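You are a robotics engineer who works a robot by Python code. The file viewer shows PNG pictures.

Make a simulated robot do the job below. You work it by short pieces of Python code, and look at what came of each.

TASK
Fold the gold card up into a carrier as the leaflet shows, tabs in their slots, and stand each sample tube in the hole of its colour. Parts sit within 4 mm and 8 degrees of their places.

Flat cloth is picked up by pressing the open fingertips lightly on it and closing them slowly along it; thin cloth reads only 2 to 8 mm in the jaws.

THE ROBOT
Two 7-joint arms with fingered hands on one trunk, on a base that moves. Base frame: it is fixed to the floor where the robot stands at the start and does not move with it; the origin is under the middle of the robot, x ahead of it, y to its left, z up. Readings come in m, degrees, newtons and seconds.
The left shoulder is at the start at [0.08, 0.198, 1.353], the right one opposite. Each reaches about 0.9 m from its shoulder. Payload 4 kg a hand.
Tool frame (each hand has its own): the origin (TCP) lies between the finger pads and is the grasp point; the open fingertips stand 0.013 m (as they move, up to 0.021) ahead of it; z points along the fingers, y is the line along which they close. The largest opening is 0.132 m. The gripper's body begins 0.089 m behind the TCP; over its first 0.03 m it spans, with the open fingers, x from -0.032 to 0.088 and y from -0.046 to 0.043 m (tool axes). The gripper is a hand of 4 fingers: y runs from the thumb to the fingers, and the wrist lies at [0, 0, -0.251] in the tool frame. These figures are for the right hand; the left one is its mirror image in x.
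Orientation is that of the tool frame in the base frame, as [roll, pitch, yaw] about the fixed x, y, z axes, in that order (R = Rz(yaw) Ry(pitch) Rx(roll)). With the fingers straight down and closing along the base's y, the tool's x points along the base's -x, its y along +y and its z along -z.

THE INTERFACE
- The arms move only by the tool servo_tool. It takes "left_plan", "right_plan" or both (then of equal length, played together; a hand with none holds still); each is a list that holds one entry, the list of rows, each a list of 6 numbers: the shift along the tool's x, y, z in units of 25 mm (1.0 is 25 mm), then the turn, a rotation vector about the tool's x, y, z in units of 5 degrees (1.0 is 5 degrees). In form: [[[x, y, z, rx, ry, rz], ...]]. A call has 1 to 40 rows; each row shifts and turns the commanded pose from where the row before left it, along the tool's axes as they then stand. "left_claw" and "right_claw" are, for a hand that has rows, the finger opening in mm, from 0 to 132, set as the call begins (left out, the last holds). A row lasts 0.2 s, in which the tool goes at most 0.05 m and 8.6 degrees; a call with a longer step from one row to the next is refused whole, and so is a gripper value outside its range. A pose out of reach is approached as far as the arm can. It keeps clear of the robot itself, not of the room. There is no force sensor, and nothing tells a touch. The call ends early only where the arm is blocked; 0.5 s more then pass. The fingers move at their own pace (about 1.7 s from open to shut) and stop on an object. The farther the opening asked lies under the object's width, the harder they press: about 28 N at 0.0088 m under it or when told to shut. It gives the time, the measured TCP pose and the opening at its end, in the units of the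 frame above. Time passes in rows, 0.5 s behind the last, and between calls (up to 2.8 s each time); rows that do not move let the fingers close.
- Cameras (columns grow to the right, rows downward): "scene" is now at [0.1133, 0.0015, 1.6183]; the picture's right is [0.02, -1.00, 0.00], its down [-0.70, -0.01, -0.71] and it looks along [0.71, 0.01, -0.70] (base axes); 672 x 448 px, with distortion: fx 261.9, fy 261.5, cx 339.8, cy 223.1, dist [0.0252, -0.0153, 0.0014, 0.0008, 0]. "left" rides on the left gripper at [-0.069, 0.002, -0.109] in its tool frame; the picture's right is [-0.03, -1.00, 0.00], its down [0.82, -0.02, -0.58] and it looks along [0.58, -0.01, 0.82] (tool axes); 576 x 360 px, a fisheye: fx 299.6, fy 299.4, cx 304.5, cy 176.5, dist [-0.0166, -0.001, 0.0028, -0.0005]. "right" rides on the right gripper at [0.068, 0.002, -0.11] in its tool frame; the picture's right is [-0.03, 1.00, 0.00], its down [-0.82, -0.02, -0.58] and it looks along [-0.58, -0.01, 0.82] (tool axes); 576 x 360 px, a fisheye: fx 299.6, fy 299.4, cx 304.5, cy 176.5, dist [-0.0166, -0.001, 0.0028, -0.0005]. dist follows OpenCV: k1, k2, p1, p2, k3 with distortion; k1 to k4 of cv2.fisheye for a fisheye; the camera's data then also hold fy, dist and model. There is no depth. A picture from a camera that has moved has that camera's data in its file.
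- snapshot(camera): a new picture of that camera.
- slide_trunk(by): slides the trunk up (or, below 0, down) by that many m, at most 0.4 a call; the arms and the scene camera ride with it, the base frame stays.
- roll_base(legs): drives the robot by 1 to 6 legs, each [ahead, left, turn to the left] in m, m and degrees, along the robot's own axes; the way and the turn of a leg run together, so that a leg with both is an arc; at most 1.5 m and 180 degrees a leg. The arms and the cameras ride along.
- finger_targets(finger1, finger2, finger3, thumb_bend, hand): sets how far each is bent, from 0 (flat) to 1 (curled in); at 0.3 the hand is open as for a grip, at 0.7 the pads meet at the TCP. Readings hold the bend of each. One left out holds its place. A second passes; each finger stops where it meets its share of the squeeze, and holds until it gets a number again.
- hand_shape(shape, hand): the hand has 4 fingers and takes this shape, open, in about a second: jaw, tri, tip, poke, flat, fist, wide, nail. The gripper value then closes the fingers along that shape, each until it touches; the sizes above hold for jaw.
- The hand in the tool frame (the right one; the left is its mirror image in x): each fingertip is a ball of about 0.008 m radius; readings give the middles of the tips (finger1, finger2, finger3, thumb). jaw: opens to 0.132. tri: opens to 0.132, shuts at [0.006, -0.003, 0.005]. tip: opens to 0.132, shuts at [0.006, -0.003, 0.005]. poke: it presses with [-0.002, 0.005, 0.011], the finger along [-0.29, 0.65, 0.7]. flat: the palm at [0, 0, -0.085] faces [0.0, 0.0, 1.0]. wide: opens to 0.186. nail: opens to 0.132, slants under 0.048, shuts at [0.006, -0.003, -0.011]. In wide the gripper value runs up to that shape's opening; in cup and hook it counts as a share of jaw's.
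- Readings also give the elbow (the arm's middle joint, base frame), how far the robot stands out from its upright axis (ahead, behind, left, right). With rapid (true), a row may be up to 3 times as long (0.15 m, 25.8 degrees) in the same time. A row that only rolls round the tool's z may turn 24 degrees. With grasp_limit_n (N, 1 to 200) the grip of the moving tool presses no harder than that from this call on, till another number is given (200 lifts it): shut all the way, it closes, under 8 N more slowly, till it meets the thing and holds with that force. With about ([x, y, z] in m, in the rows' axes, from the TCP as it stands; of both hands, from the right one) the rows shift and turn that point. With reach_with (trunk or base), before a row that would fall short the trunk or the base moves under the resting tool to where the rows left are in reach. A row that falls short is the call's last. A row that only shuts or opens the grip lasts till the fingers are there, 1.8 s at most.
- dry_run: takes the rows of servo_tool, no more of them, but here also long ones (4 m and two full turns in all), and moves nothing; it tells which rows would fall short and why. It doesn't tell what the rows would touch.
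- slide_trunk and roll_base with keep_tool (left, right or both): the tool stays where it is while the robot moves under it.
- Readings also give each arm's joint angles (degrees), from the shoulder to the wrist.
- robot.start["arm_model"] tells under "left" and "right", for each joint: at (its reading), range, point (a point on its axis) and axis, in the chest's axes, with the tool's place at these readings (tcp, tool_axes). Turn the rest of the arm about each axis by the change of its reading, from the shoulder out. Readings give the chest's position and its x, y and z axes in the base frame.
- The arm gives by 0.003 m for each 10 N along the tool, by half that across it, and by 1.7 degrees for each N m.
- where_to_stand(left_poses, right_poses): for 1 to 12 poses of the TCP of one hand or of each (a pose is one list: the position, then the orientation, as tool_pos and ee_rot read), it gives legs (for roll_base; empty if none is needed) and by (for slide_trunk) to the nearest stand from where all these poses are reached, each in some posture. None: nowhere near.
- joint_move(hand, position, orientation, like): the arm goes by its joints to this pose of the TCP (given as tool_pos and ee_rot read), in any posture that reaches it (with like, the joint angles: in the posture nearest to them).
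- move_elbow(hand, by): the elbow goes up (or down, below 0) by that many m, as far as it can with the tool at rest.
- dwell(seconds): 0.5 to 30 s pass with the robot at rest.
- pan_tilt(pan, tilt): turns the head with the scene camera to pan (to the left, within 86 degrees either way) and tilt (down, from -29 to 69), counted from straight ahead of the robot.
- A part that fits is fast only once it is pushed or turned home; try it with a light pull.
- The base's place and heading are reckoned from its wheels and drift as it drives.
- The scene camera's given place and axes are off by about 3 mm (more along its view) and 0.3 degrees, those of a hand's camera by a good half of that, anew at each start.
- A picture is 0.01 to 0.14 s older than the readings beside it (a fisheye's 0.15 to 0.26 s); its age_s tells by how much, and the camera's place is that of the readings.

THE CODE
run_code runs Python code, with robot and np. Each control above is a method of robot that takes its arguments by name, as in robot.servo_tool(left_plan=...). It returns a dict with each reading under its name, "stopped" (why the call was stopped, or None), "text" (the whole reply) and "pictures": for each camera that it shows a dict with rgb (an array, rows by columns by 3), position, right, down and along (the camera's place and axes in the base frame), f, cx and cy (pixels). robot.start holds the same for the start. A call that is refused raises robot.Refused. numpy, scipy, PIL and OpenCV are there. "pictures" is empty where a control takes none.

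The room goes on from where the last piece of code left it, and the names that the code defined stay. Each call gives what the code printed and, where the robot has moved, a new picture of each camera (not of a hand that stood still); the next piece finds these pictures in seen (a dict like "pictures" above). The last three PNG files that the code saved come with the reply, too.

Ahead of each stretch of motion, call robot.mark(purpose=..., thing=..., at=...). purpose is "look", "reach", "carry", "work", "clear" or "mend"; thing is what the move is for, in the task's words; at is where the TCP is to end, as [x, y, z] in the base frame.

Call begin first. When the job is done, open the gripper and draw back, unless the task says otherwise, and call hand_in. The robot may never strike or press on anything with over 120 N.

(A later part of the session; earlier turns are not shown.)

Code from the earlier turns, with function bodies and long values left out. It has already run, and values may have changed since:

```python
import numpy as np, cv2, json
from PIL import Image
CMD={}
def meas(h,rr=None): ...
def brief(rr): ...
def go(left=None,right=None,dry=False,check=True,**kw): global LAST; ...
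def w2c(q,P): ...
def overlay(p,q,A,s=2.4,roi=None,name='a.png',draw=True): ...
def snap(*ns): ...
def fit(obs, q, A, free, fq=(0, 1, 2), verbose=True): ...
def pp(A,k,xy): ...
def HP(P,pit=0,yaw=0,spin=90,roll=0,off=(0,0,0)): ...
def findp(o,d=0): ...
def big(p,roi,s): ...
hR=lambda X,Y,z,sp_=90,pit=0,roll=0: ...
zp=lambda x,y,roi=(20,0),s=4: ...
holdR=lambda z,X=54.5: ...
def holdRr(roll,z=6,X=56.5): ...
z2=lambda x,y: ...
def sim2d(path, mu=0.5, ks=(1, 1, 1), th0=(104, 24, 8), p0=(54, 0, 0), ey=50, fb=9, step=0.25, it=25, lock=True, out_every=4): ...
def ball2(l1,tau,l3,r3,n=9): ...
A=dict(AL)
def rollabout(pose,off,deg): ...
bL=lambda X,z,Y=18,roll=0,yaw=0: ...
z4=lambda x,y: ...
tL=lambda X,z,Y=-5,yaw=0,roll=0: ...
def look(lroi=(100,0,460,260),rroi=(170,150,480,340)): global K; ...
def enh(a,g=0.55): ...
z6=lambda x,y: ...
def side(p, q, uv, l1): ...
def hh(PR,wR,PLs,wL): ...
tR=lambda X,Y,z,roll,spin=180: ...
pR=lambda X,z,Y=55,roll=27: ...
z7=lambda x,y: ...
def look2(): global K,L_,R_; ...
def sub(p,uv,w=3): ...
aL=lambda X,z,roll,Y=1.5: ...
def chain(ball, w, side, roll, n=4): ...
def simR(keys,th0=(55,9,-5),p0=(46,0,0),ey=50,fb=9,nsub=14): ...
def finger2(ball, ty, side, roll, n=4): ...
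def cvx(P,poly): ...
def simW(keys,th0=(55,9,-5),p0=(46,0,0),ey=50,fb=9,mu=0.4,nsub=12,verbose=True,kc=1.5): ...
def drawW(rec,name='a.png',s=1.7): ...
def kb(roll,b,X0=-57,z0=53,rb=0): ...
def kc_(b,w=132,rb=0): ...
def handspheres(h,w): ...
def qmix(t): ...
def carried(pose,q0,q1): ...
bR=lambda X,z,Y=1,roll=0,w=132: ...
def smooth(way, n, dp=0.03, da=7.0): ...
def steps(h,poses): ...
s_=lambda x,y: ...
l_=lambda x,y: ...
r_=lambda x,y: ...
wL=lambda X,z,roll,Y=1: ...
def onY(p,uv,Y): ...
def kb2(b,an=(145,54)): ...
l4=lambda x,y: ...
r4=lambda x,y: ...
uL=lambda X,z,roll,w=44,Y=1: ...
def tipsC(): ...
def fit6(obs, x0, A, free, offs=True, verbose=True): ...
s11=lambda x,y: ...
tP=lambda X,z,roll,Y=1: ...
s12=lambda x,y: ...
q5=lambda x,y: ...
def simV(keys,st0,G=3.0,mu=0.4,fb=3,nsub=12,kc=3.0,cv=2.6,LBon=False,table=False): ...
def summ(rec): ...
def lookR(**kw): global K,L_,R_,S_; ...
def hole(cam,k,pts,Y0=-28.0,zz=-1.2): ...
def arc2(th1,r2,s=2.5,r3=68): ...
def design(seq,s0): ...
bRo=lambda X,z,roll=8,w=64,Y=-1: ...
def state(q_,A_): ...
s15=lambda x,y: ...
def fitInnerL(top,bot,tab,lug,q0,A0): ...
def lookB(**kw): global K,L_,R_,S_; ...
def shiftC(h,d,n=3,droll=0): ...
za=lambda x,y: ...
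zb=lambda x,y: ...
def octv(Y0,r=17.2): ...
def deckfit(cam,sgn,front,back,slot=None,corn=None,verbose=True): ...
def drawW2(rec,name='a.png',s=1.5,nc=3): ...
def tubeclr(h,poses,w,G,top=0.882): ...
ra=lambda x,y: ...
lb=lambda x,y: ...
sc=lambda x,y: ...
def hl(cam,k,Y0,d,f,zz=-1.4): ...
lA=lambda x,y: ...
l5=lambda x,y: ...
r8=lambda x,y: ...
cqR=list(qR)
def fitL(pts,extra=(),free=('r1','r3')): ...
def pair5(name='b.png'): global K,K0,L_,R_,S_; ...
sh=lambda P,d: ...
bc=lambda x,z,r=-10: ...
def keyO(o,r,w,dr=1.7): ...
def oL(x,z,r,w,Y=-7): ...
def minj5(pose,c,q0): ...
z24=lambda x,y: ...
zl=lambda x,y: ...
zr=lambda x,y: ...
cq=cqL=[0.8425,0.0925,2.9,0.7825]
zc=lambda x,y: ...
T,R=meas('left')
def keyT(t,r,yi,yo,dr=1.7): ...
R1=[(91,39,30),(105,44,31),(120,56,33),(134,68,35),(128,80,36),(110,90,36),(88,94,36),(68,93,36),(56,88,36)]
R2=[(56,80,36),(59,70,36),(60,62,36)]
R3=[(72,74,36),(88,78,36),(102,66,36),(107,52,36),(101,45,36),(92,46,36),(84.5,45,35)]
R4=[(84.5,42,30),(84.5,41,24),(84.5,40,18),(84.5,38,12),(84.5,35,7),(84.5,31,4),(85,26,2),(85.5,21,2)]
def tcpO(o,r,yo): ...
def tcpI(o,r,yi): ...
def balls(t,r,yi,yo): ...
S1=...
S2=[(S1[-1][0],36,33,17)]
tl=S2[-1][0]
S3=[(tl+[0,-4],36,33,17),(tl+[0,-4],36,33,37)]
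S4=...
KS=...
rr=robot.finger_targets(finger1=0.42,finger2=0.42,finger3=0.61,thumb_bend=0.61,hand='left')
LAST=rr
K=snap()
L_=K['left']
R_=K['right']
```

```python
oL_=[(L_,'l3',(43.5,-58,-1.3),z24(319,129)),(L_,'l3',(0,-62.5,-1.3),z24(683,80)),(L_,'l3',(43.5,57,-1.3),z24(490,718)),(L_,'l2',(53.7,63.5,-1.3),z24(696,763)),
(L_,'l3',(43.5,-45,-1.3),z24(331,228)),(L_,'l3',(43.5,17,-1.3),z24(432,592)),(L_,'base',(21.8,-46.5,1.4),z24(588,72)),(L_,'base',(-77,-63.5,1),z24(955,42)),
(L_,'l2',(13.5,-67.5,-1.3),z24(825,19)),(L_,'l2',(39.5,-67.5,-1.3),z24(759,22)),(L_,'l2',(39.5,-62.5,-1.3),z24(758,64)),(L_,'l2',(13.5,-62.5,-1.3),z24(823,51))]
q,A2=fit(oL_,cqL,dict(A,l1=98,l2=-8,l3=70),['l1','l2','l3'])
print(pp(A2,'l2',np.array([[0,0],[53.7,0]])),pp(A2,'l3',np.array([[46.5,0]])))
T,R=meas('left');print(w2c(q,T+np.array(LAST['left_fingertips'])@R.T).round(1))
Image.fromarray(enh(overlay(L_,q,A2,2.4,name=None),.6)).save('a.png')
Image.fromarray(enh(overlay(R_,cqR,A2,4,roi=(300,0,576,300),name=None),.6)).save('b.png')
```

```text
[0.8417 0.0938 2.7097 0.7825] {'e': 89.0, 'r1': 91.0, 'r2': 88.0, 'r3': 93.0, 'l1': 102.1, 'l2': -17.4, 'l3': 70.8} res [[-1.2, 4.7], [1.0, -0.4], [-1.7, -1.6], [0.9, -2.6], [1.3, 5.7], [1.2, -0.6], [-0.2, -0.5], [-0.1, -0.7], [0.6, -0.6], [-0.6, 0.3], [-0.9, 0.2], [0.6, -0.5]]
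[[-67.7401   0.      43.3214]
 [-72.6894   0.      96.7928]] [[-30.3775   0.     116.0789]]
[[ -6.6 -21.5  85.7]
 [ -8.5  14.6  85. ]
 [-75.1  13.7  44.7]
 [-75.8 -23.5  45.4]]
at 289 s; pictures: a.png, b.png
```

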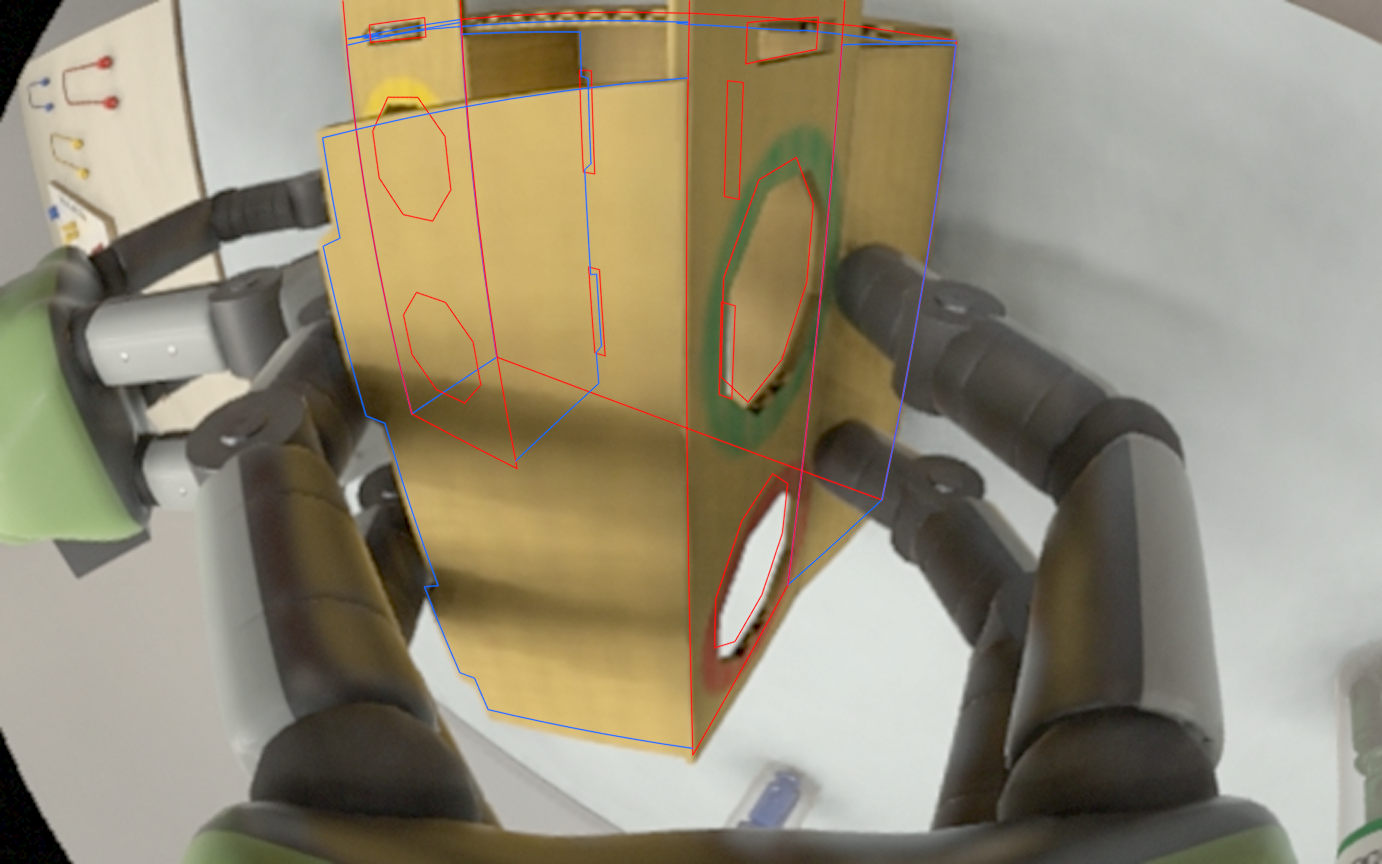

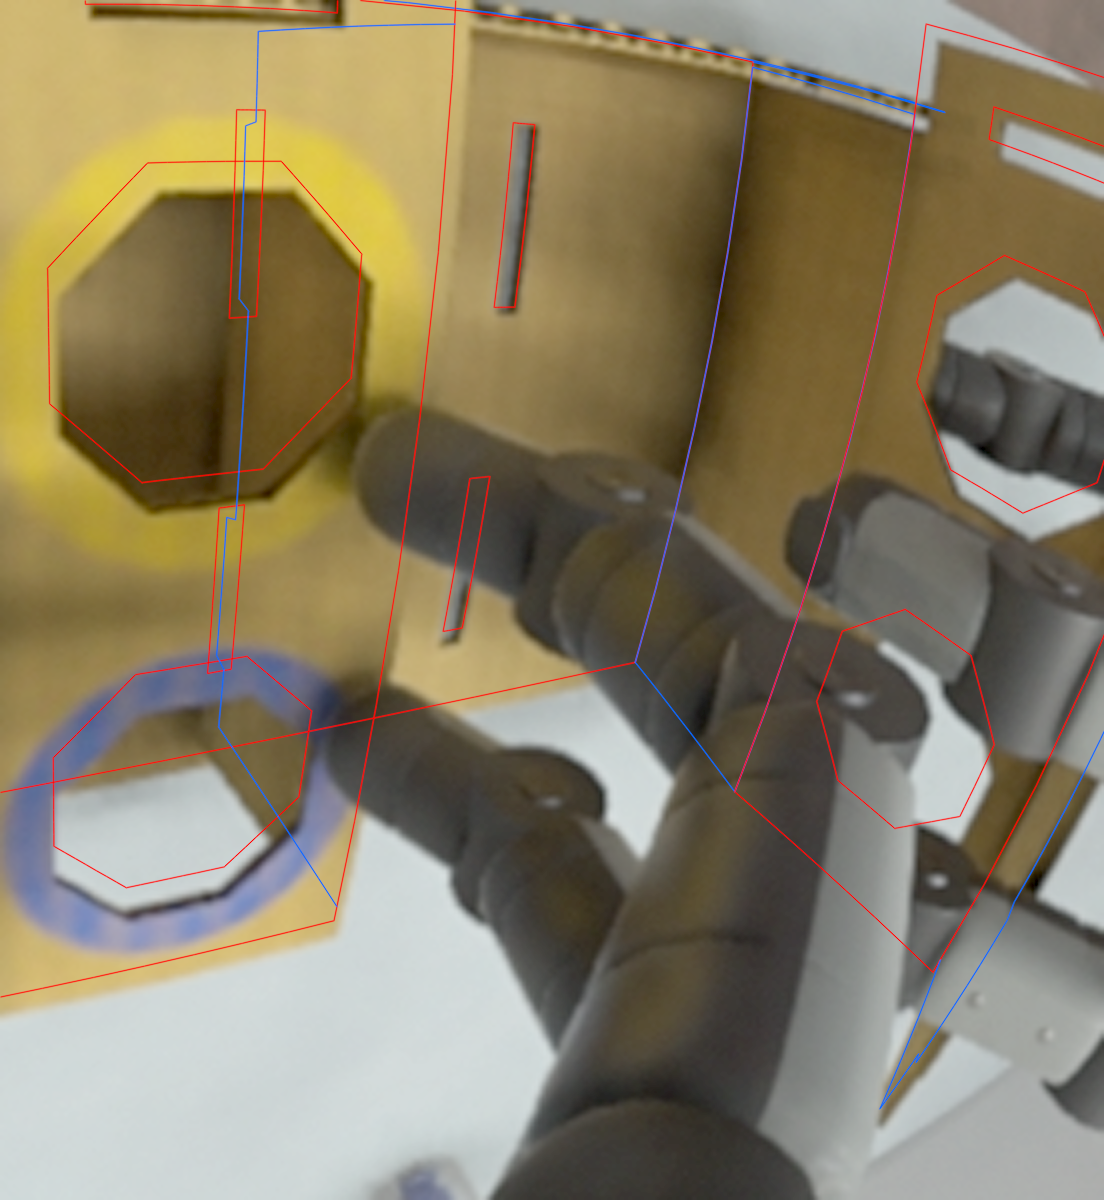

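```python
YI,YO=55,24
O1=[(76,45,30),(92,46,31),(110,53,33),(122,68,35),(113,82,36),(93,88,36),(77,87,36),(67,84,36)]
S1=[(tcpO((x,z),r,YO),r,YI,YO) for x,z,r in O1]
tl=S1[-1][0];print(balls(tl,36,28,YO))
S2=[(tl,36,28,YO),(tl+[1,-6],36,28,YO),(tl+[1,-6],36,28,42)]
S4=[(tcpI((x,z),r,28),r,28,42) for x,z,r in[(26,97,36),(26,88,36),(24,78,31),(20,68,23),(17,58,15),(15.5,48,9),(14.5,38,4),(14.5,30,1),(14.5,24,0)]]
for p2 in(-18,-3):
    s6=((101,-16,70),np.array([73,p2,78.]),(104,95,141))
    KS=S1+S2+S4
    st,rec=simV([keyT(*k) for k in KS],s6,mu=1,nsub=10);print(p2);summ(rec)
    if p2==-18: drawW2(rec,'a.png',s=0.85,nc=5)
print([balls(*k)[1].tolist() for k in KS])
def TL(t,r,Y): return HP([-t[0],Y,t[1]],0,0,270,-r)
def hhA(PL,yi,yo):
    # clearance of the left +X fingers (half-opening yi) to the right hand
    hh([CMD['right']]*len(PL),50,PL,2*(yi-8))
Ys=[-2,-4,-7,-9,-9,-9,-9,-9]
P=[TL(k[0],k[1],y) for k,y in zip(S1,Ys)]
PP=smooth([CMD['left']]+P[1:],13,dp=0.015,da=6);steps('left',PP);hhA(PP,YI,YO)
P4=[TL(k[0],k[1],-9) for k in S4];hhA(P4,28,42)
rr=go(left=PP+P4,dry=True)
```

```text
(array([ 25., 115.]), array([67., 84.]))
-18
  b [24. 87.] th [82. -9. 74.] hinge [99. 95.] tip [ 61. 121.] [(13, 1, 4, 0.6)]
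  b [44. 96.] th [ 69. -12.  70.] hinge [123.  86.] tip [ 95. 123.] [(13, 1, 19, 0.1)]
  b [ 57. 113.] th [ 68. -13.  70.] hinge [125.  85.] tip [ 98. 123.] [(13, 1, 38, 0.1)]
  b [ 49. 128.] th [ 76. -10.  69.] hinge [109.  92.] tip [ 76. 125.] [(13, 1, 45, 0.5)]
  b [ 29. 134.] th [87. -5. 69.] hinge [87. 97.] tip [ 46. 120.] [(13, 1, 45, 0.8)]
  b [ 13. 133.] th [96. -1. 69.] hinge [69. 98.] tip [ 24. 111.] [(13, 1, 42, 1.1)]
  b [  3. 130.] th [101.   1.  69.] hinge [57. 96.] tip [ 11. 103.] [(13, 1, 39, 1.3)]
  b [ 25. 115.] th [101.   1.  69.] hinge [57. 96.] tip [ 11. 103.] [(13, 1, 39, 1.2)]
  b [ 26. 109.] th [101.   1.  69.] hinge [56. 96.] tip [ 10. 103.] [(13, 1, 33, 1.3)]
  b [ 26. 109.] th [98.  3. 73.] hinge [62. 97.] tip [ 15. 102.] [(0, 2, 36, 0.5)]
  b [26. 97.] th [94.  9. 88.] hinge [61. 96.] tip [16. 87.] [(0, 2, 34, 1.7)]
  b [26. 88.] th [92. 17. 97.] hinge [59. 95.] tip [17. 76.] [(0, 2, 32, 2.5), (13, 1, 0, 2.1)]
  b [24. 78.] th [ 91.  26. 103.] hinge [52. 92.] tip [17. 62.] [(0, 2, 30, 3.2), (13, 0, 41, 1.3)]
  b [20. 68.] th [ 90.  38. 104.] hinge [44. 87.] tip [15. 50.] [(0, 2, 29, 2.9), (13, 0, 40, 1.4)]
  b [17. 58.] th [ 90.  49. 103.] hinge [37. 80.] tip [15. 38.] [(0, 2, 28, 3.0), (13, 0, 39, 1.8)]
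  b [15. 48.] th [ 90.  60. 102.] hinge [31. 71.] tip [16. 27.] [(0, 2, 27, 3.0), (13, 0, 37, 2.3)]
  b [15. 38.] th [90. 70. 99.] hinge [26. 62.] tip [18. 17.] [(0, 2, 26, 2.8), (13, 0, 33, 2.8)]
  b [14. 30.] th [90. 79. 95.] hinge [25. 55.] tip [20.  9.] [(0, 2, 25, 2.4), (13, 0, 28, 2.3)]
  b [14. 24.] th [90. 85. 91.] hinge [24. 49.] tip [20.  3.] [(0, 2, 25, 2.0), (13, 0, 24, 2.0)]
-3
  b [24. 87.] th [81. -5. 78.] hinge [96. 96.] tip [ 55. 116.] [(7, 2, 46, 0.6), (13, 1, 4, 1.2)]
  b [44. 96.] th [66. -1. 70.] hinge [117.  90.] tip [ 83. 122.] []
  b [ 57. 113.] th [66. -1. 70.] hinge [118.  89.] tip [ 85. 122.] []
  b [ 49. 128.] th [71. -0. 70.] hinge [109.  93.] tip [ 73. 122.] [(13, 1, 44, 0.3)]
  b [ 29. 134.] th [82.  5. 69.] hinge [86. 97.] tip [ 44. 116.] [(13, 1, 44, 0.6)]
  b [ 13. 133.] th [91.  9. 69.] hinge [68. 97.] tip [ 22. 106.] [(13, 1, 42, 0.9)]
  b [  3. 130.] th [96. 13. 69.] hinge [55. 95.] tip [ 9. 97.] [(13, 1, 39, 1.2)]
  b [ 25. 115.] th [96. 13. 69.] hinge [55. 95.] tip [ 9. 97.] [(13, 1, 39, 1.0)]
  b [ 26. 109.] th [96. 14. 69.] hinge [54. 95.] tip [ 8. 96.] [(13, 1, 33, 1.4)]
  b [ 26. 109.] th [90. 12. 71.] hinge [65. 97.] tip [ 19. 102.] [(0, 2, 40, 0.4)]
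  b [26. 97.] th [89. 15. 86.] hinge [65. 96.] tip [19. 88.] [(0, 2, 38, 1.4), (13, 1, 10, 2.7)]
  b [26. 88.] th [ 92.  13. 100.] hinge [62. 96.] tip [20. 77.] [(0, 2, 36, 2.5), (13, 1, 0, 3.6)]
  b [24. 78.] th [ 91.  22. 105.] hinge [56. 94.] tip [19. 65.] [(0, 2, 34, 3.1), (13, 0, 41, 1.5)]
  b [20. 68.] th [ 90.  34. 106.] hinge [47. 89.] tip [17. 53.] [(0, 2, 33, 2.8), (13, 0, 40, 1.3)]
  b [17. 58.] th [ 90.  46. 105.] hinge [39. 82.] tip [16. 42.] [(0, 2, 31, 2.8), (13, 0, 39, 1.6)]
  b [15. 48.] th [ 90.  56. 104.] hinge [33. 74.] tip [17. 31.] [(0, 2, 30, 2.8), (13, 0, 37, 2.1)]
  b [15. 38.] th [ 90.  67. 102.] hinge [28. 66.] tip [18. 20.] [(0, 2, 29, 2.7), (13, 0, 33, 2.6)]
  b [14. 30.] th [90. 75. 98.] hinge [25. 58.] tip [20. 12.] [(0, 2, 29, 2.4), (13, 0, 28, 2.3)]
  b [14. 24.] th [90. 82. 94.] hinge [24. 52.] tip [20.  6.] [(0, 2, 29, 2.1), (13, 0, 24, 2.2)]
[[76.0, 45.0], [92.0, 46.0], [110.0, 53.0], [122.0, 68.0], [113.0, 82.0], [93.0, 88.0], [77.0, 87.0], [67.0, 84.0], [67.0, 84.0], [68.0, 78.0], [83.0, 67.0], [83.0, 56.0], [83.0, 47.0], [84.0, 42.0], [84.0, 41.0], [85.0, 40.0], [85.0, 37.0], [84.0, 33.0], [84.0, 29.0], [84.0, 24.0]]
left mm [5, 10, 10, 11, 11, 11, 10, 10, 10, 11, 10, 10, 5] deg [0.3, 0.6, 0.9, 1.0, 1.0, 1.0, 0.7, 0.5, 0.0, 0.0, 0.0, 0.0, 0.0]
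0:f1.6/f1.0 34 | 1:f1.6/f1.0 45 | 2:f1.7/f1.0 55 | 3:f1.7/f1.0 65 | 4:f2.8/f2.0 74 | 5:f2.8/f2.0 81 | 6:f1.8/f1.0 81 | 7:f2.8/f2.0 77 | 8:f2.8/f2.0 70 | 9:f2.8/f2.0 61 | 10:f2.8/f2.0 52 | 11:f2.8/f2.0 43 | 12:f2.8/f2.0 38
0:f2.8/f2.0 50 | 1:f1.7/f1.0 50 | 2:f1.5/f1.0 47 | 3:f1.7/f1.4 42 | 4:f1.8/f1.7 35 | 5:f2.8/f2.8 28 | 6:f1.7/f1.8 22 | 7:f2.6/f2.8 19 | 8:f1.5/f1.8 18
every row is in reach
left fingertips at the last pose, as now bent (base frame): [[1.264, -0.572, 0.806], [1.278, -0.539, 0.806], [1.209, -0.509, 0.806], [1.193, -0.541, 0.805]]
at 289 s; pictures: scene, a.png
```

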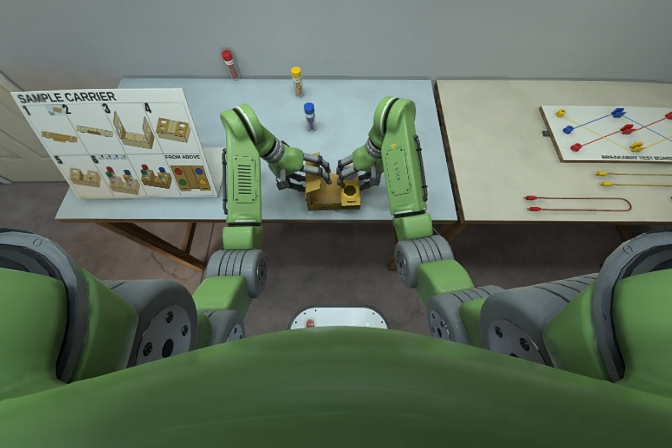

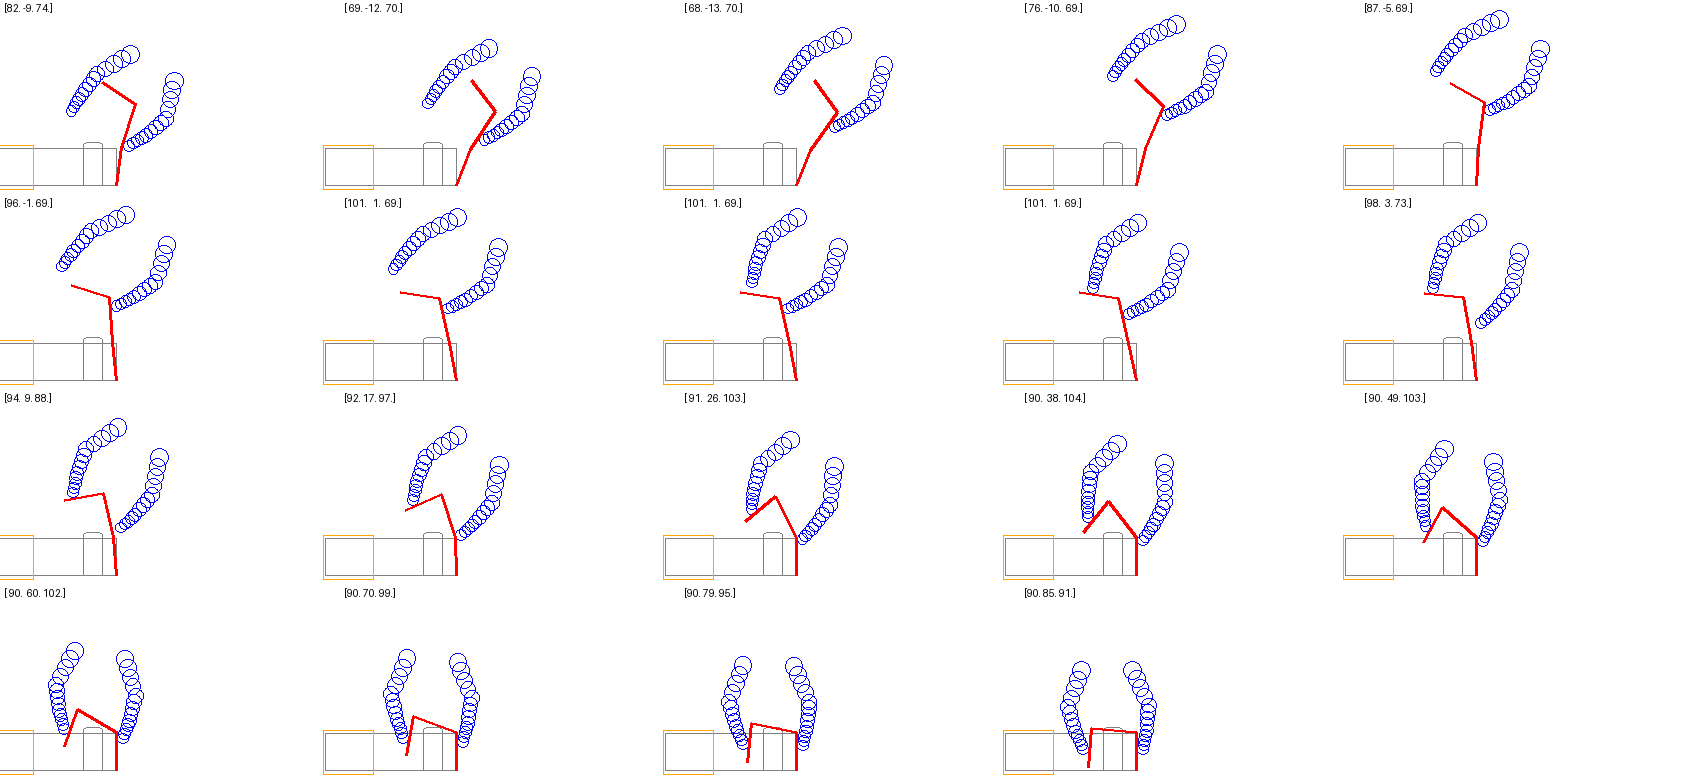

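```python
robot.mark(purpose='mend',thing='left deck of the gold card, to be folded forward again',at=PP[-1][0].tolist())
go(left=PP)
print(LAST['left_bend'],LAST['left_fingertips'])
A.update(l1=100,l2=4,l3=70)
K=snap();L_=K['left'];R_=K['right'];S_=K['scene'];tipsC()
Image.fromarray(enh(overlay(L_,cqL,A,2.4,name=None),.6)).save('a.png')
Image.fromarray(enh(overlay(R_,cqR,A,2.4,name=None),.7)).save('b.png')
```

```text
t 292.2 stopped None
  left pos [ 1.2135 -0.5309  0.8845] err mm [-2.1  0.4 -0.2] deg [-0.1  0.   0. ] w 0.0619 q [3.3, -2.2, 41.0, 79.5, 159.1, 148.4, 46.5]
  right pos [ 1.3331 -0.5709  0.8267] err mm [-1.2  2.2  3. ] deg [0.3 0.5 0.4] w 0.0461 q [-10.1, 8.8, 27.4, 79.0, 137.7, 146.7, 44.9]
NOTE ["left joints allow a turn about the tool's z of: [220.0, -130.0]"]
[0.42, 0.42, 0.61, 0.61] [[-0.0178, 0.0544, 0.0051], [0.0184, 0.0541, 0.005], [0.0181, -0.0228, 0.0044], [-0.0174, -0.0231, 0.0049]]
left [[-5.6, -27.2, 129.9], [-5.9, 9.0, 129.7], [-68.5, 8.6, 85.0], [-68.4, -26.9, 84.5]]
right [[31.3, -16.2, 54.7], [30.9, 19.7, 54.4], [88.2, 20.3, 34.6], [89.0, -16.0, 34.0]]
at 292 s; pictures: scene, left, a.png, b.png
```

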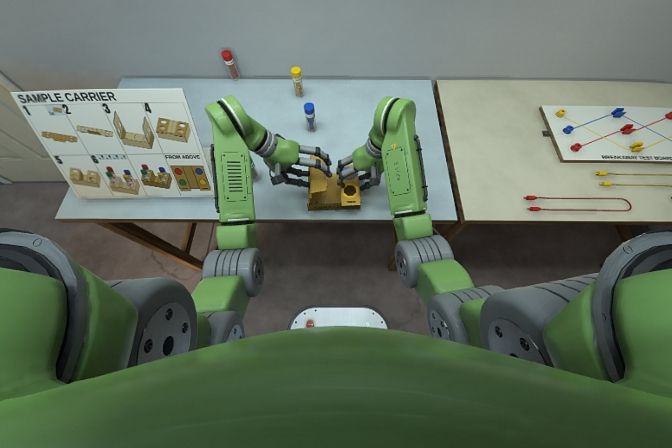

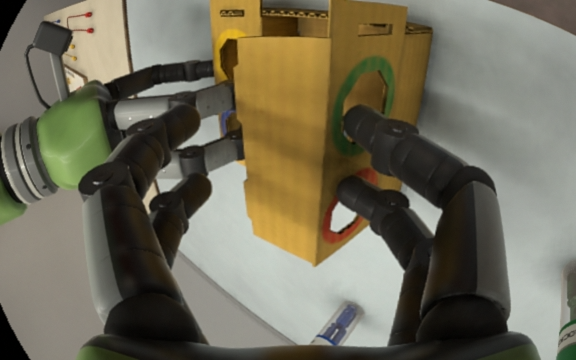

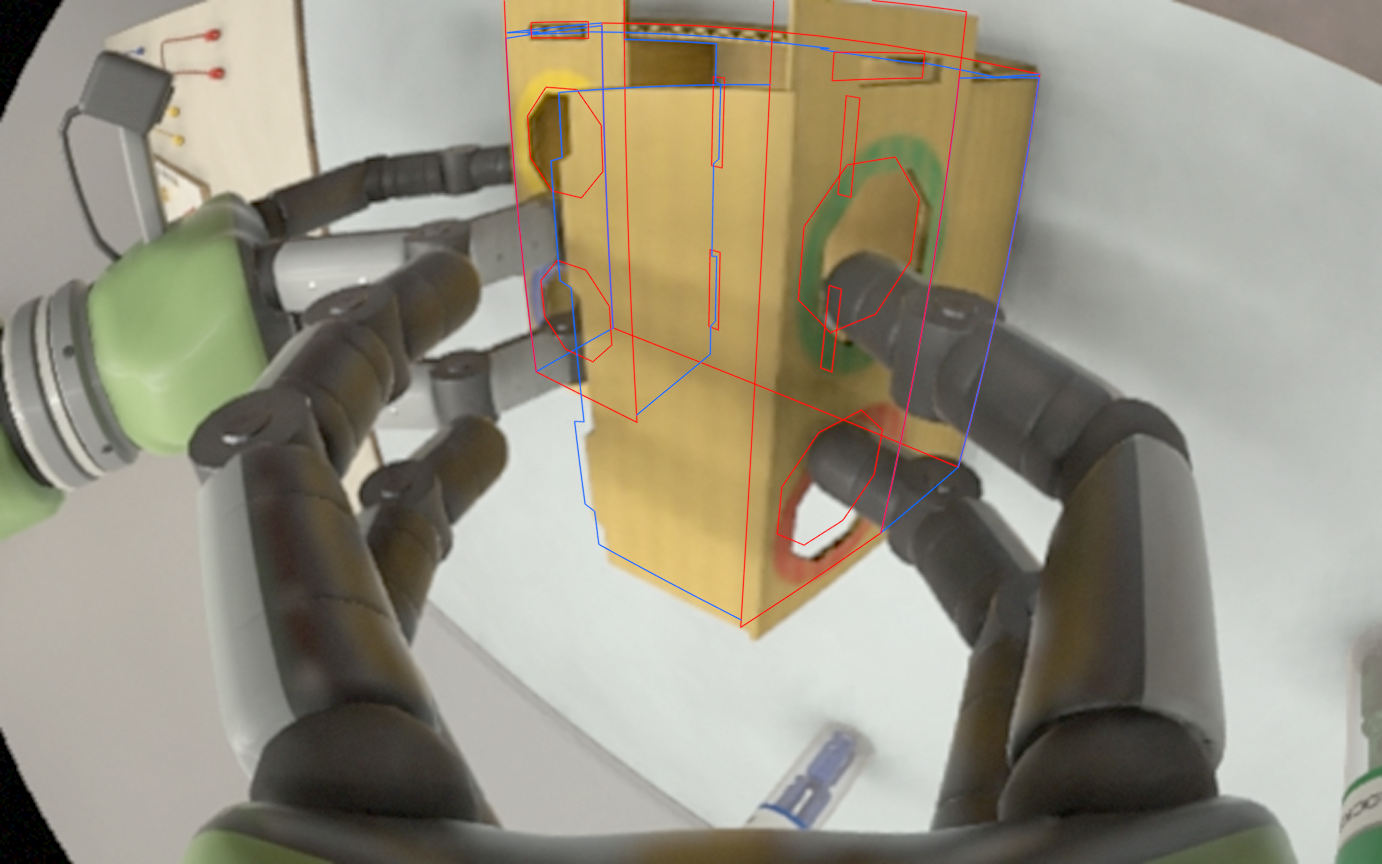

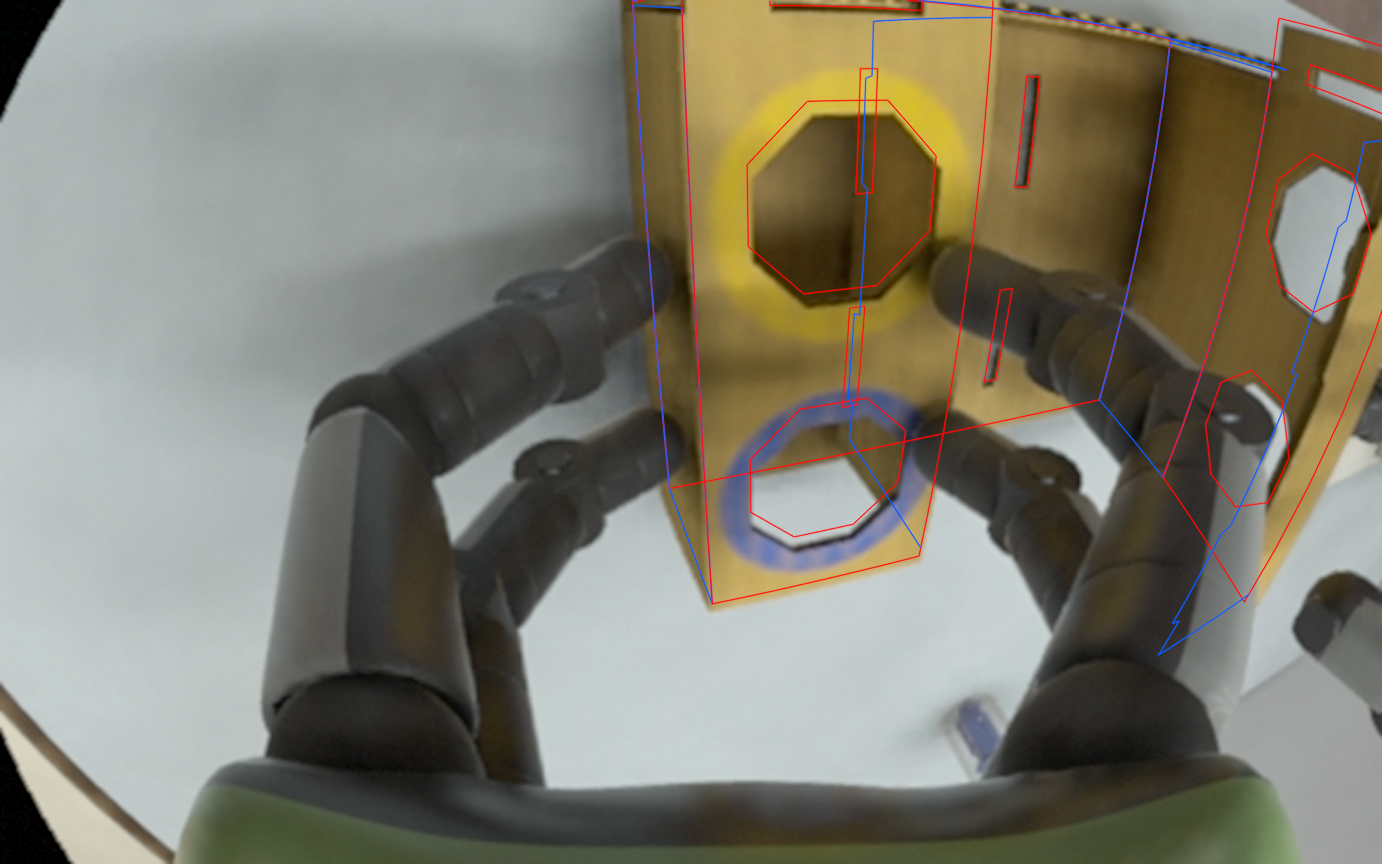

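```python
oL_=[(L_,'l3',(43.5,-58,-1.3),z24(568,93)),(L_,'l3',(0,-62.5,-1.3),z24(793,92)),(L_,'l3',(43.5,57,-1.3),z24(609,561)),(L_,'l2',(53.7,63.5,-1.3),z24(756,639)),
(L_,'l3',(43.5,-45,-1.3),z24(572,155)),(L_,'l3',(43.5,17,-1.3),z24(596,430)),(L_,'base',(21.8,-46.5,1.4),z24(724,78)),(L_,'base',(-77,-63.5,1),z24(1039,75)),(L_,'l2',(0,-77,-1.3),z24(978,16)),
(L_,'l2',(13.5,-67.5,-1.3),z24(942,57)),(L_,'l2',(39.5,-62.5,-1.3),z24(858,88)),(L_,'l2',(13.5,-62.5,-1.3),z24(940,83))]
q,A2=fit(oL_,cqL,A,['l1','l2','l3'])
print(pp(A2,'l2',np.array([[0,0],[53.7,0]])),pp(A2,'l3',np.array([[46.5,0]])))
T,R=meas('left');print(w2c(q,T+np.array(LAST['left_fingertips'])@R.T).round(1))
t0_=S1[-1][0];print(t0_)
for p2 in(-18,-8):
  for dx,dz,yi in((-7,-9,26),(-4,-8,24)):
    s7=((100,3,70),np.array([73,p2,78.]),(104,95,141))
    tl=t0_+[dx,dz]
    KS=[(t0_,36,54,23),(tl,36,54,23),(tl,36,yi,23),(tl,36,yi,70-yi)]+[(tcpI((x,z),r,yi),r,yi,70-yi) for x,z,r in[(24,95,36),(26,87,36),(24,78,31),(20,68,23),(17,58,16)]]
    st,rec=simV([keyT(*k) for k in KS],s7,mu=1,nsub=10);print(p2,dx,dz,yi);summ(rec)
```

```text
[0.8424 0.0923 2.5692 0.7825] {'e': 89.0, 'r1': 91.0, 'r2': 88.0, 'r3': 93.0, 'l1': 98.5, 'l2': 1.6, 'l3': 74.7} res [[1.1, 0.7], [-0.6, -0.4], [-1.0, -2.6], [0.3, 0.9], [0.6, 2.9], [-1.2, 0.8], [-0.6, -0.4], [0.5, 0.1], [0.5, -0.6], [-0.1, 0.2], [0.4, -0.6], [-0.5, -0.3]]
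[[-70.4523   0.      43.8134]
 [-61.0358   0.      96.6814]] [[-14.7291   0.     100.916 ]]
[[ -5.3 -27.  129.9]
 [ -5.8   9.2 129.7]
 [-68.4   8.4  85. ]
 [-68.1 -27.1  84.5]]
[ 50.5225 102.1519]
-18 -7 -9 26
  b [ -3. 121.] th [104.  10.  70.] hinge [44. 92.] tip [-3. 88.] [(13, 1, 32, 1.6)]
  b [ 20. 104.] th [105.   9.  69.] hinge [44. 92.] tip [-2. 90.] [(13, 1, 32, 1.4)]
  b [ 20. 104.] th [99.  6. 72.] hinge [56. 95.] tip [ 9. 97.] [(0, 2, 36, 0.5)]
  b [24. 95.] th [94. 12. 87.] hinge [59. 96.] tip [14. 85.] [(0, 2, 34, 1.7)]
  b [26. 87.] th [92. 16. 99.] hinge [58. 95.] tip [17. 74.] [(0, 2, 32, 2.7), (13, 0, 44, 1.1)]
  b [24. 78.] th [ 91.  26. 103.] hinge [53. 92.] tip [17. 63.] [(0, 2, 31, 3.2), (13, 0, 41, 1.2)]
  b [20. 68.] th [ 90.  38. 104.] hinge [44. 87.] tip [15. 50.] [(0, 2, 29, 2.9), (13, 0, 40, 1.2)]
  b [17. 58.] th [ 90.  49. 104.] hinge [37. 80.] tip [15. 39.] [(0, 2, 28, 3.0), (13, 0, 38, 2.0)]
-18 -4 -8 24
  b [ -0. 122.] th [102.  10.  70.] hinge [48. 93.] tip [ 1. 92.] [(13, 1, 32, 1.6)]
  b [ 24. 104.] th [103.   8.  69.] hinge [48. 93.] tip [ 1. 93.] [(13, 1, 32, 1.4)]
  b [ 24. 104.] th [99.  7. 72.] hinge [56. 96.] tip [ 9. 97.] [(0, 2, 31, 0.6)]
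  b [24. 95.] th [96. 13. 85.] hinge [55. 95.] tip [10. 84.] [(0, 2, 30, 1.7)]
  b [26. 87.] th [92. 21. 95.] hinge [54. 94.] tip [13. 72.] [(0, 2, 28, 2.8), (13, 0, 44, 1.4)]
  b [24. 78.] th [ 91.  31. 100.] hinge [49. 90.] tip [14. 59.] [(0, 2, 26, 3.5), (13, 0, 41, 1.5)]
  b [20. 68.] th [ 90.  43. 101.] hinge [41. 84.] tip [13. 46.] [(0, 2, 25, 3.2), (13, 0, 40, 1.6)]
  b [17. 58.] th [ 90.  53. 101.] hinge [34. 76.] tip [14. 34.] [(0, 2, 23, 3.3), (13, 0, 38, 2.4)]
-8 -7 -9 26
  b [ -3. 121.] th [102.  15.  70.] hinge [43. 91.] tip [-3. 85.] [(13, 1, 32, 1.7)]
  b [ 20. 104.] th [103.  14.  69.] hinge [43. 91.] tip [-3. 86.] [(13, 1, 32, 1.4)]
  b [ 20. 104.] th [96. 10. 72.] hinge [58. 96.] tip [11. 97.] [(0, 2, 38, 0.5)]
  b [24. 95.] th [92. 13. 88.] hinge [61. 96.] tip [16. 86.] [(0, 2, 36, 1.6), (13, 1, 7, 0.8)]
  b [26. 87.] th [ 92.  14. 100.] hinge [61. 96.] tip [19. 75.] [(0, 2, 34, 2.6), (13, 1, 0, 2.0)]
  b [24. 78.] th [ 91.  24. 105.] hinge [55. 93.] tip [18. 64.] [(0, 2, 33, 3.1), (13, 0, 41, 1.2)]
  b [20. 68.] th [ 90.  35. 105.] hinge [46. 88.] tip [16. 52.] [(0, 2, 31, 2.8), (13, 0, 40, 1.3)]
  b [17. 58.] th [ 90.  46. 105.] hinge [38. 81.] tip [16. 41.] [(0, 2, 30, 2.9), (13, 0, 38, 2.0)]
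-8 -4 -8 24
  b [ -0. 122.] th [100.  15.  70.] hinge [47. 92.] tip [ 0. 89.] [(13, 1, 32, 1.6)]
  b [ 24. 104.] th [101.  13.  69.] hinge [47. 93.] tip [ 1. 90.] [(13, 1, 32, 1.4)]
  b [ 24. 104.] th [95. 11. 72.] hinge [58. 96.] tip [12. 97.] [(0, 2, 34, 0.5)]
  b [24. 95.] th [93. 17. 83.] hinge [57. 95.] tip [12. 85.] [(0, 2, 32, 1.5)]
  b [26. 87.] th [92. 19. 97.] hinge [56. 94.] tip [15. 73.] [(0, 2, 30, 2.7), (13, 0, 44, 2.0)]
  b [24. 78.] th [ 91.  28. 102.] hinge [51. 91.] tip [15. 61.] [(0, 2, 28, 3.4), (13, 0, 41, 1.4)]
  b [20. 68.] th [ 90.  40. 102.] hinge [42. 85.] tip [14. 48.] [(0, 2, 27, 3.0), (13, 0, 40, 1.5)]
  b [17. 58.] th [ 90.  51. 102.] hinge [35. 78.] tip [14. 36.] [(0, 2, 26, 3.2), (13, 0, 38, 2.3)]
at 292 s; pictures: none, as the robot has not moved
```

```python
for p2 in(-18,-8):
  for dx,dz,yi in((-3,-20,30),(-1,-20,28)):
    s7=((99,2,73),np.array([73,p2,82.]),(104,95,141))
    t1=t0_+[1.5,0];tl=t1+[dx,dz]
    KS=[(t1,36,yi,23),(t1+[dx-2,dz/2],36,yi,23),(tl,36,yi,23),(tl,36,yi,70-yi)]+[(tcpI((x,z),r,yi),r,yi,70-yi) for x,z,r in[(25,87,36),(24,78,31),(20,68,23),(17,58,16)]]
    st,rec=simV([keyT(*k) for k in KS],s7,mu=1,nsub=10);print(p2,dx,dz,yi,[balls(*k)[1].tolist() for k in KS]);summ(rec)
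```

```text
-18 -3 -20 30 [[68.0, 85.0], [63.0, 75.0], [65.0, 65.0], [78.0, 55.0], [82.0, 46.0], [84.0, 42.0], [84.0, 41.0], [84.0, 39.0]]
  b [ 20. 106.] th [102.  11.  73.] hinge [47. 93.] tip [ 1. 88.] [(13, 1, 30, 1.6)]
  b [22. 96.] th [105.   8.  77.] hinge [45. 92.] tip [-1. 84.] [(0, 2, 22, 1.1), (13, 1, 20, 2.4)]
  b [22. 96.] th [102.  10.  78.] hinge [47. 93.] tip [ 1. 84.] [(0, 2, 24, 0.8)]
  b [25. 87.] th [93. 26. 89.] hinge [48. 91.] tip [ 7. 69.] [(0, 2, 22, 2.4), (13, 0, 44, 0.1)]
  b [24. 78.] th [91. 37. 96.] hinge [44. 87.] tip [10. 55.] [(0, 2, 20, 3.6), (13, 0, 41, 1.4)]
  b [20. 68.] th [90. 49. 97.] hinge [37. 80.] tip [11. 41.] [(0, 2, 18, 3.2), (13, 0, 40, 1.5)]
  b [17. 58.] th [90. 60. 97.] hinge [31. 71.] tip [12. 28.] [(0, 2, 17, 3.4), (13, 0, 38, 2.4)]
-18 -1 -20 28 [[68.0, 85.0], [65.0, 75.0], [67.0, 65.0], [82.0, 53.0], [82.0, 46.0], [84.0, 42.0], [84.0, 41.0], [84.0, 39.0]]
  b [ 23. 105.] th [101.  11.  73.] hinge [49. 94.] tip [ 3. 90.] [(13, 1, 30, 1.6)]
  b [25. 95.] th [103.   9.  84.] hinge [47. 93.] tip [ 3. 81.] [(0, 2, 20, 1.9), (13, 1, 20, 3.6)]
  b [25. 95.] th [100.  13.  82.] hinge [48. 93.] tip [ 3. 81.] [(0, 2, 21, 1.1)]
  b [25. 87.] th [93. 29. 86.] hinge [46. 90.] tip [ 5. 68.] [(0, 2, 19, 2.3), (13, 0, 44, 0.1)]
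  b [24. 78.] th [91. 40. 94.] hinge [42. 85.] tip [ 8. 53.] [(0, 2, 17, 3.8), (13, 0, 41, 1.6)]
  b [20. 68.] th [90. 52. 95.] hinge [35. 77.] tip [ 9. 38.] [(0, 2, 16, 3.5), (13, 0, 40, 1.9)]
  b [17. 58.] th [90. 63. 95.] hinge [29. 69.] tip [12. 26.] [(0, 2, 14, 3.7), (13, 0, 38, 2.9)]
-8 -3 -20 30 [[68.0, 85.0], [63.0, 75.0], [65.0, 65.0], [78.0, 55.0], [82.0, 46.0], [84.0, 42.0], [84.0, 41.0], [84.0, 39.0]]
  b [ 20. 106.] th [101.  14.  73.] hinge [46. 92.] tip [ 0. 86.] [(13, 1, 30, 1.6)]
  b [22. 96.] th [103.  12.  73.] hinge [44. 91.] tip [-2. 84.] [(0, 2, 20, 0.6), (13, 1, 20, 1.6)]
  b [22. 96.] th [101.  14.  75.] hinge [46. 92.] tip [ 1. 85.] [(0, 2, 23, 0.7)]
  b [25. 87.] th [93. 27. 88.] hinge [47. 91.] tip [ 6. 69.] [(0, 2, 21, 2.4), (13, 0, 44, 0.2)]
  b [24. 78.] th [91. 38. 95.] hinge [43. 86.] tip [10. 54.] [(0, 2, 19, 3.6), (13, 0, 41, 1.5)]
  b [20. 68.] th [90. 50. 97.] hinge [36. 79.] tip [10. 40.] [(0, 2, 17, 3.3), (13, 0, 40, 1.7)]
  b [17. 58.] th [90. 61. 97.] hinge [30. 71.] tip [12. 28.] [(0, 2, 16, 3.5), (13, 0, 38, 2.6)]
-8 -1 -20 28 [[68.0, 85.0], [65.0, 75.0], [67.0, 65.0], [82.0, 53.0], [82.0, 46.0], [84.0, 42.0], [84.0, 41.0], [84.0, 39.0]]
  b [ 23. 105.] th [99. 14. 73.] hinge [49. 93.] tip [ 2. 88.] [(13, 1, 30, 1.6)]
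  b [25. 95.] th [101.  13.  80.] hinge [46. 92.] tip [ 1. 81.] [(0, 2, 19, 1.6), (13, 1, 19, 3.3)]
  b [25. 95.] th [99. 16. 79.] hinge [48. 92.] tip [ 2. 81.] [(0, 2, 20, 1.0)]
  b [25. 87.] th [93. 29. 85.] hinge [45. 90.] tip [ 4. 68.] [(0, 2, 19, 2.3), (13, 0, 44, 0.1)]
  b [24. 78.] th [91. 40. 93.] hinge [41. 85.] tip [ 8. 52.] [(0, 2, 17, 3.8), (13, 0, 41, 1.7)]
  b [20. 68.] th [90. 52. 95.] hinge [35. 77.] tip [ 9. 38.] [(0, 2, 15, 3.6), (13, 0, 40, 1.9)]
  b [17. 58.] th [90. 63. 95.] hinge [29. 69.] tip [12. 26.] [(0, 2, 14, 3.8), (13, 0, 38, 2.9)]
at 292 s; pictures: none, as the robot has not moved
```

```python
bend=lambda y:0.3+(74-y)/165
PP=[TL(t0_+d,36,-9) for d in([-2.5,-3],[-4.5,-8],[-4,-13],[-3,-17])]
robot.mark(purpose='work',thing='left deck and inner wall of the gold card',at=PP[-1][0].tolist())
rr=robot.finger_targets(finger1=bend(30),finger2=bend(30),hand='left');LAST=rr;brief(rr);print(LAST['left_bend'],LAST['left_fingertips'])
assert all(0.026<t[1]<0.036 for t in LAST['left_fingertips'][:2])
go(left=PP)
print(LAST['left_bend'],LAST['left_fingertips'])
A.update(l1=102,l2=9,l3=76)
K=snap();L_=K['left'];R_=K['right'];S_=K['scene'];tipsC()
Image.fromarray(enh(overlay(L_,cqL,A,2.4,name=None),.6)).save('a.png')
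Image.fromarray(enh(overlay(R_,cqR,A,2.4,name=None),.7)).save('b.png')
```

```text
t 293.4 stopped None
  left pos [ 1.2133 -0.5307  0.8844] err mm [-2.3  0.6 -0.3] deg [-0.1  0.   0. ] w 0.0393 q [3.3, -2.2, 40.9, 79.5, 159.2, 148.4, 46.5]
  right pos [ 1.3331 -0.5709  0.8266] err mm [-1.2  2.2  2.9] deg [0.3 0.5 0.5] w 0.0461 q [-10.1, 8.8, 27.4, 79.0, 137.7, 146.7, 44.9]
[0.56, 0.56, 0.61, 0.61] [[-0.0179, 0.0315, 0.006], [0.0178, 0.0309, 0.0048], [0.0183, -0.0237, 0.0038], [-0.0174, -0.0231, 0.0049]]
t 294.7 stopped None
  left pos [ 1.2167 -0.5323  0.8674] err mm [-1.6  0.2 -0.3] deg [-0.1  0.   0. ] w 0.0393 q [2.8, -1.9, 38.0, 79.7, 162.2, 143.8, 49.0]
  right pos [ 1.3331 -0.5709  0.8266] err mm [-1.2  2.2  2.9] deg [0.3 0.5 0.4] w 0.0461 q [-10.1, 8.8, 27.4, 79.0, 137.7, 146.7, 44.9]
NOTE ["left joints allow a turn about the tool's z of: [220.0, -120.0]"]
[0.56, 0.56, 0.59, 0.61] [[-0.018, 0.0311, 0.0045], [0.0178, 0.0309, 0.0048], [0.0181, -0.0256, 0.0041], [-0.0174, -0.0231, 0.0049]]
left [[-21.3, -27.4, 99.6], [-21.3, 8.4, 99.1], [-67.4, 8.6, 66.5], [-64.9, -26.9, 67.4]]
right [[31.3, -16.2, 54.6], [30.9, 19.7, 54.3], [88.2, 20.3, 34.5], [89.0, -16.0, 33.9]]
at 295 s; pictures: scene, left, a.png, b.png
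```

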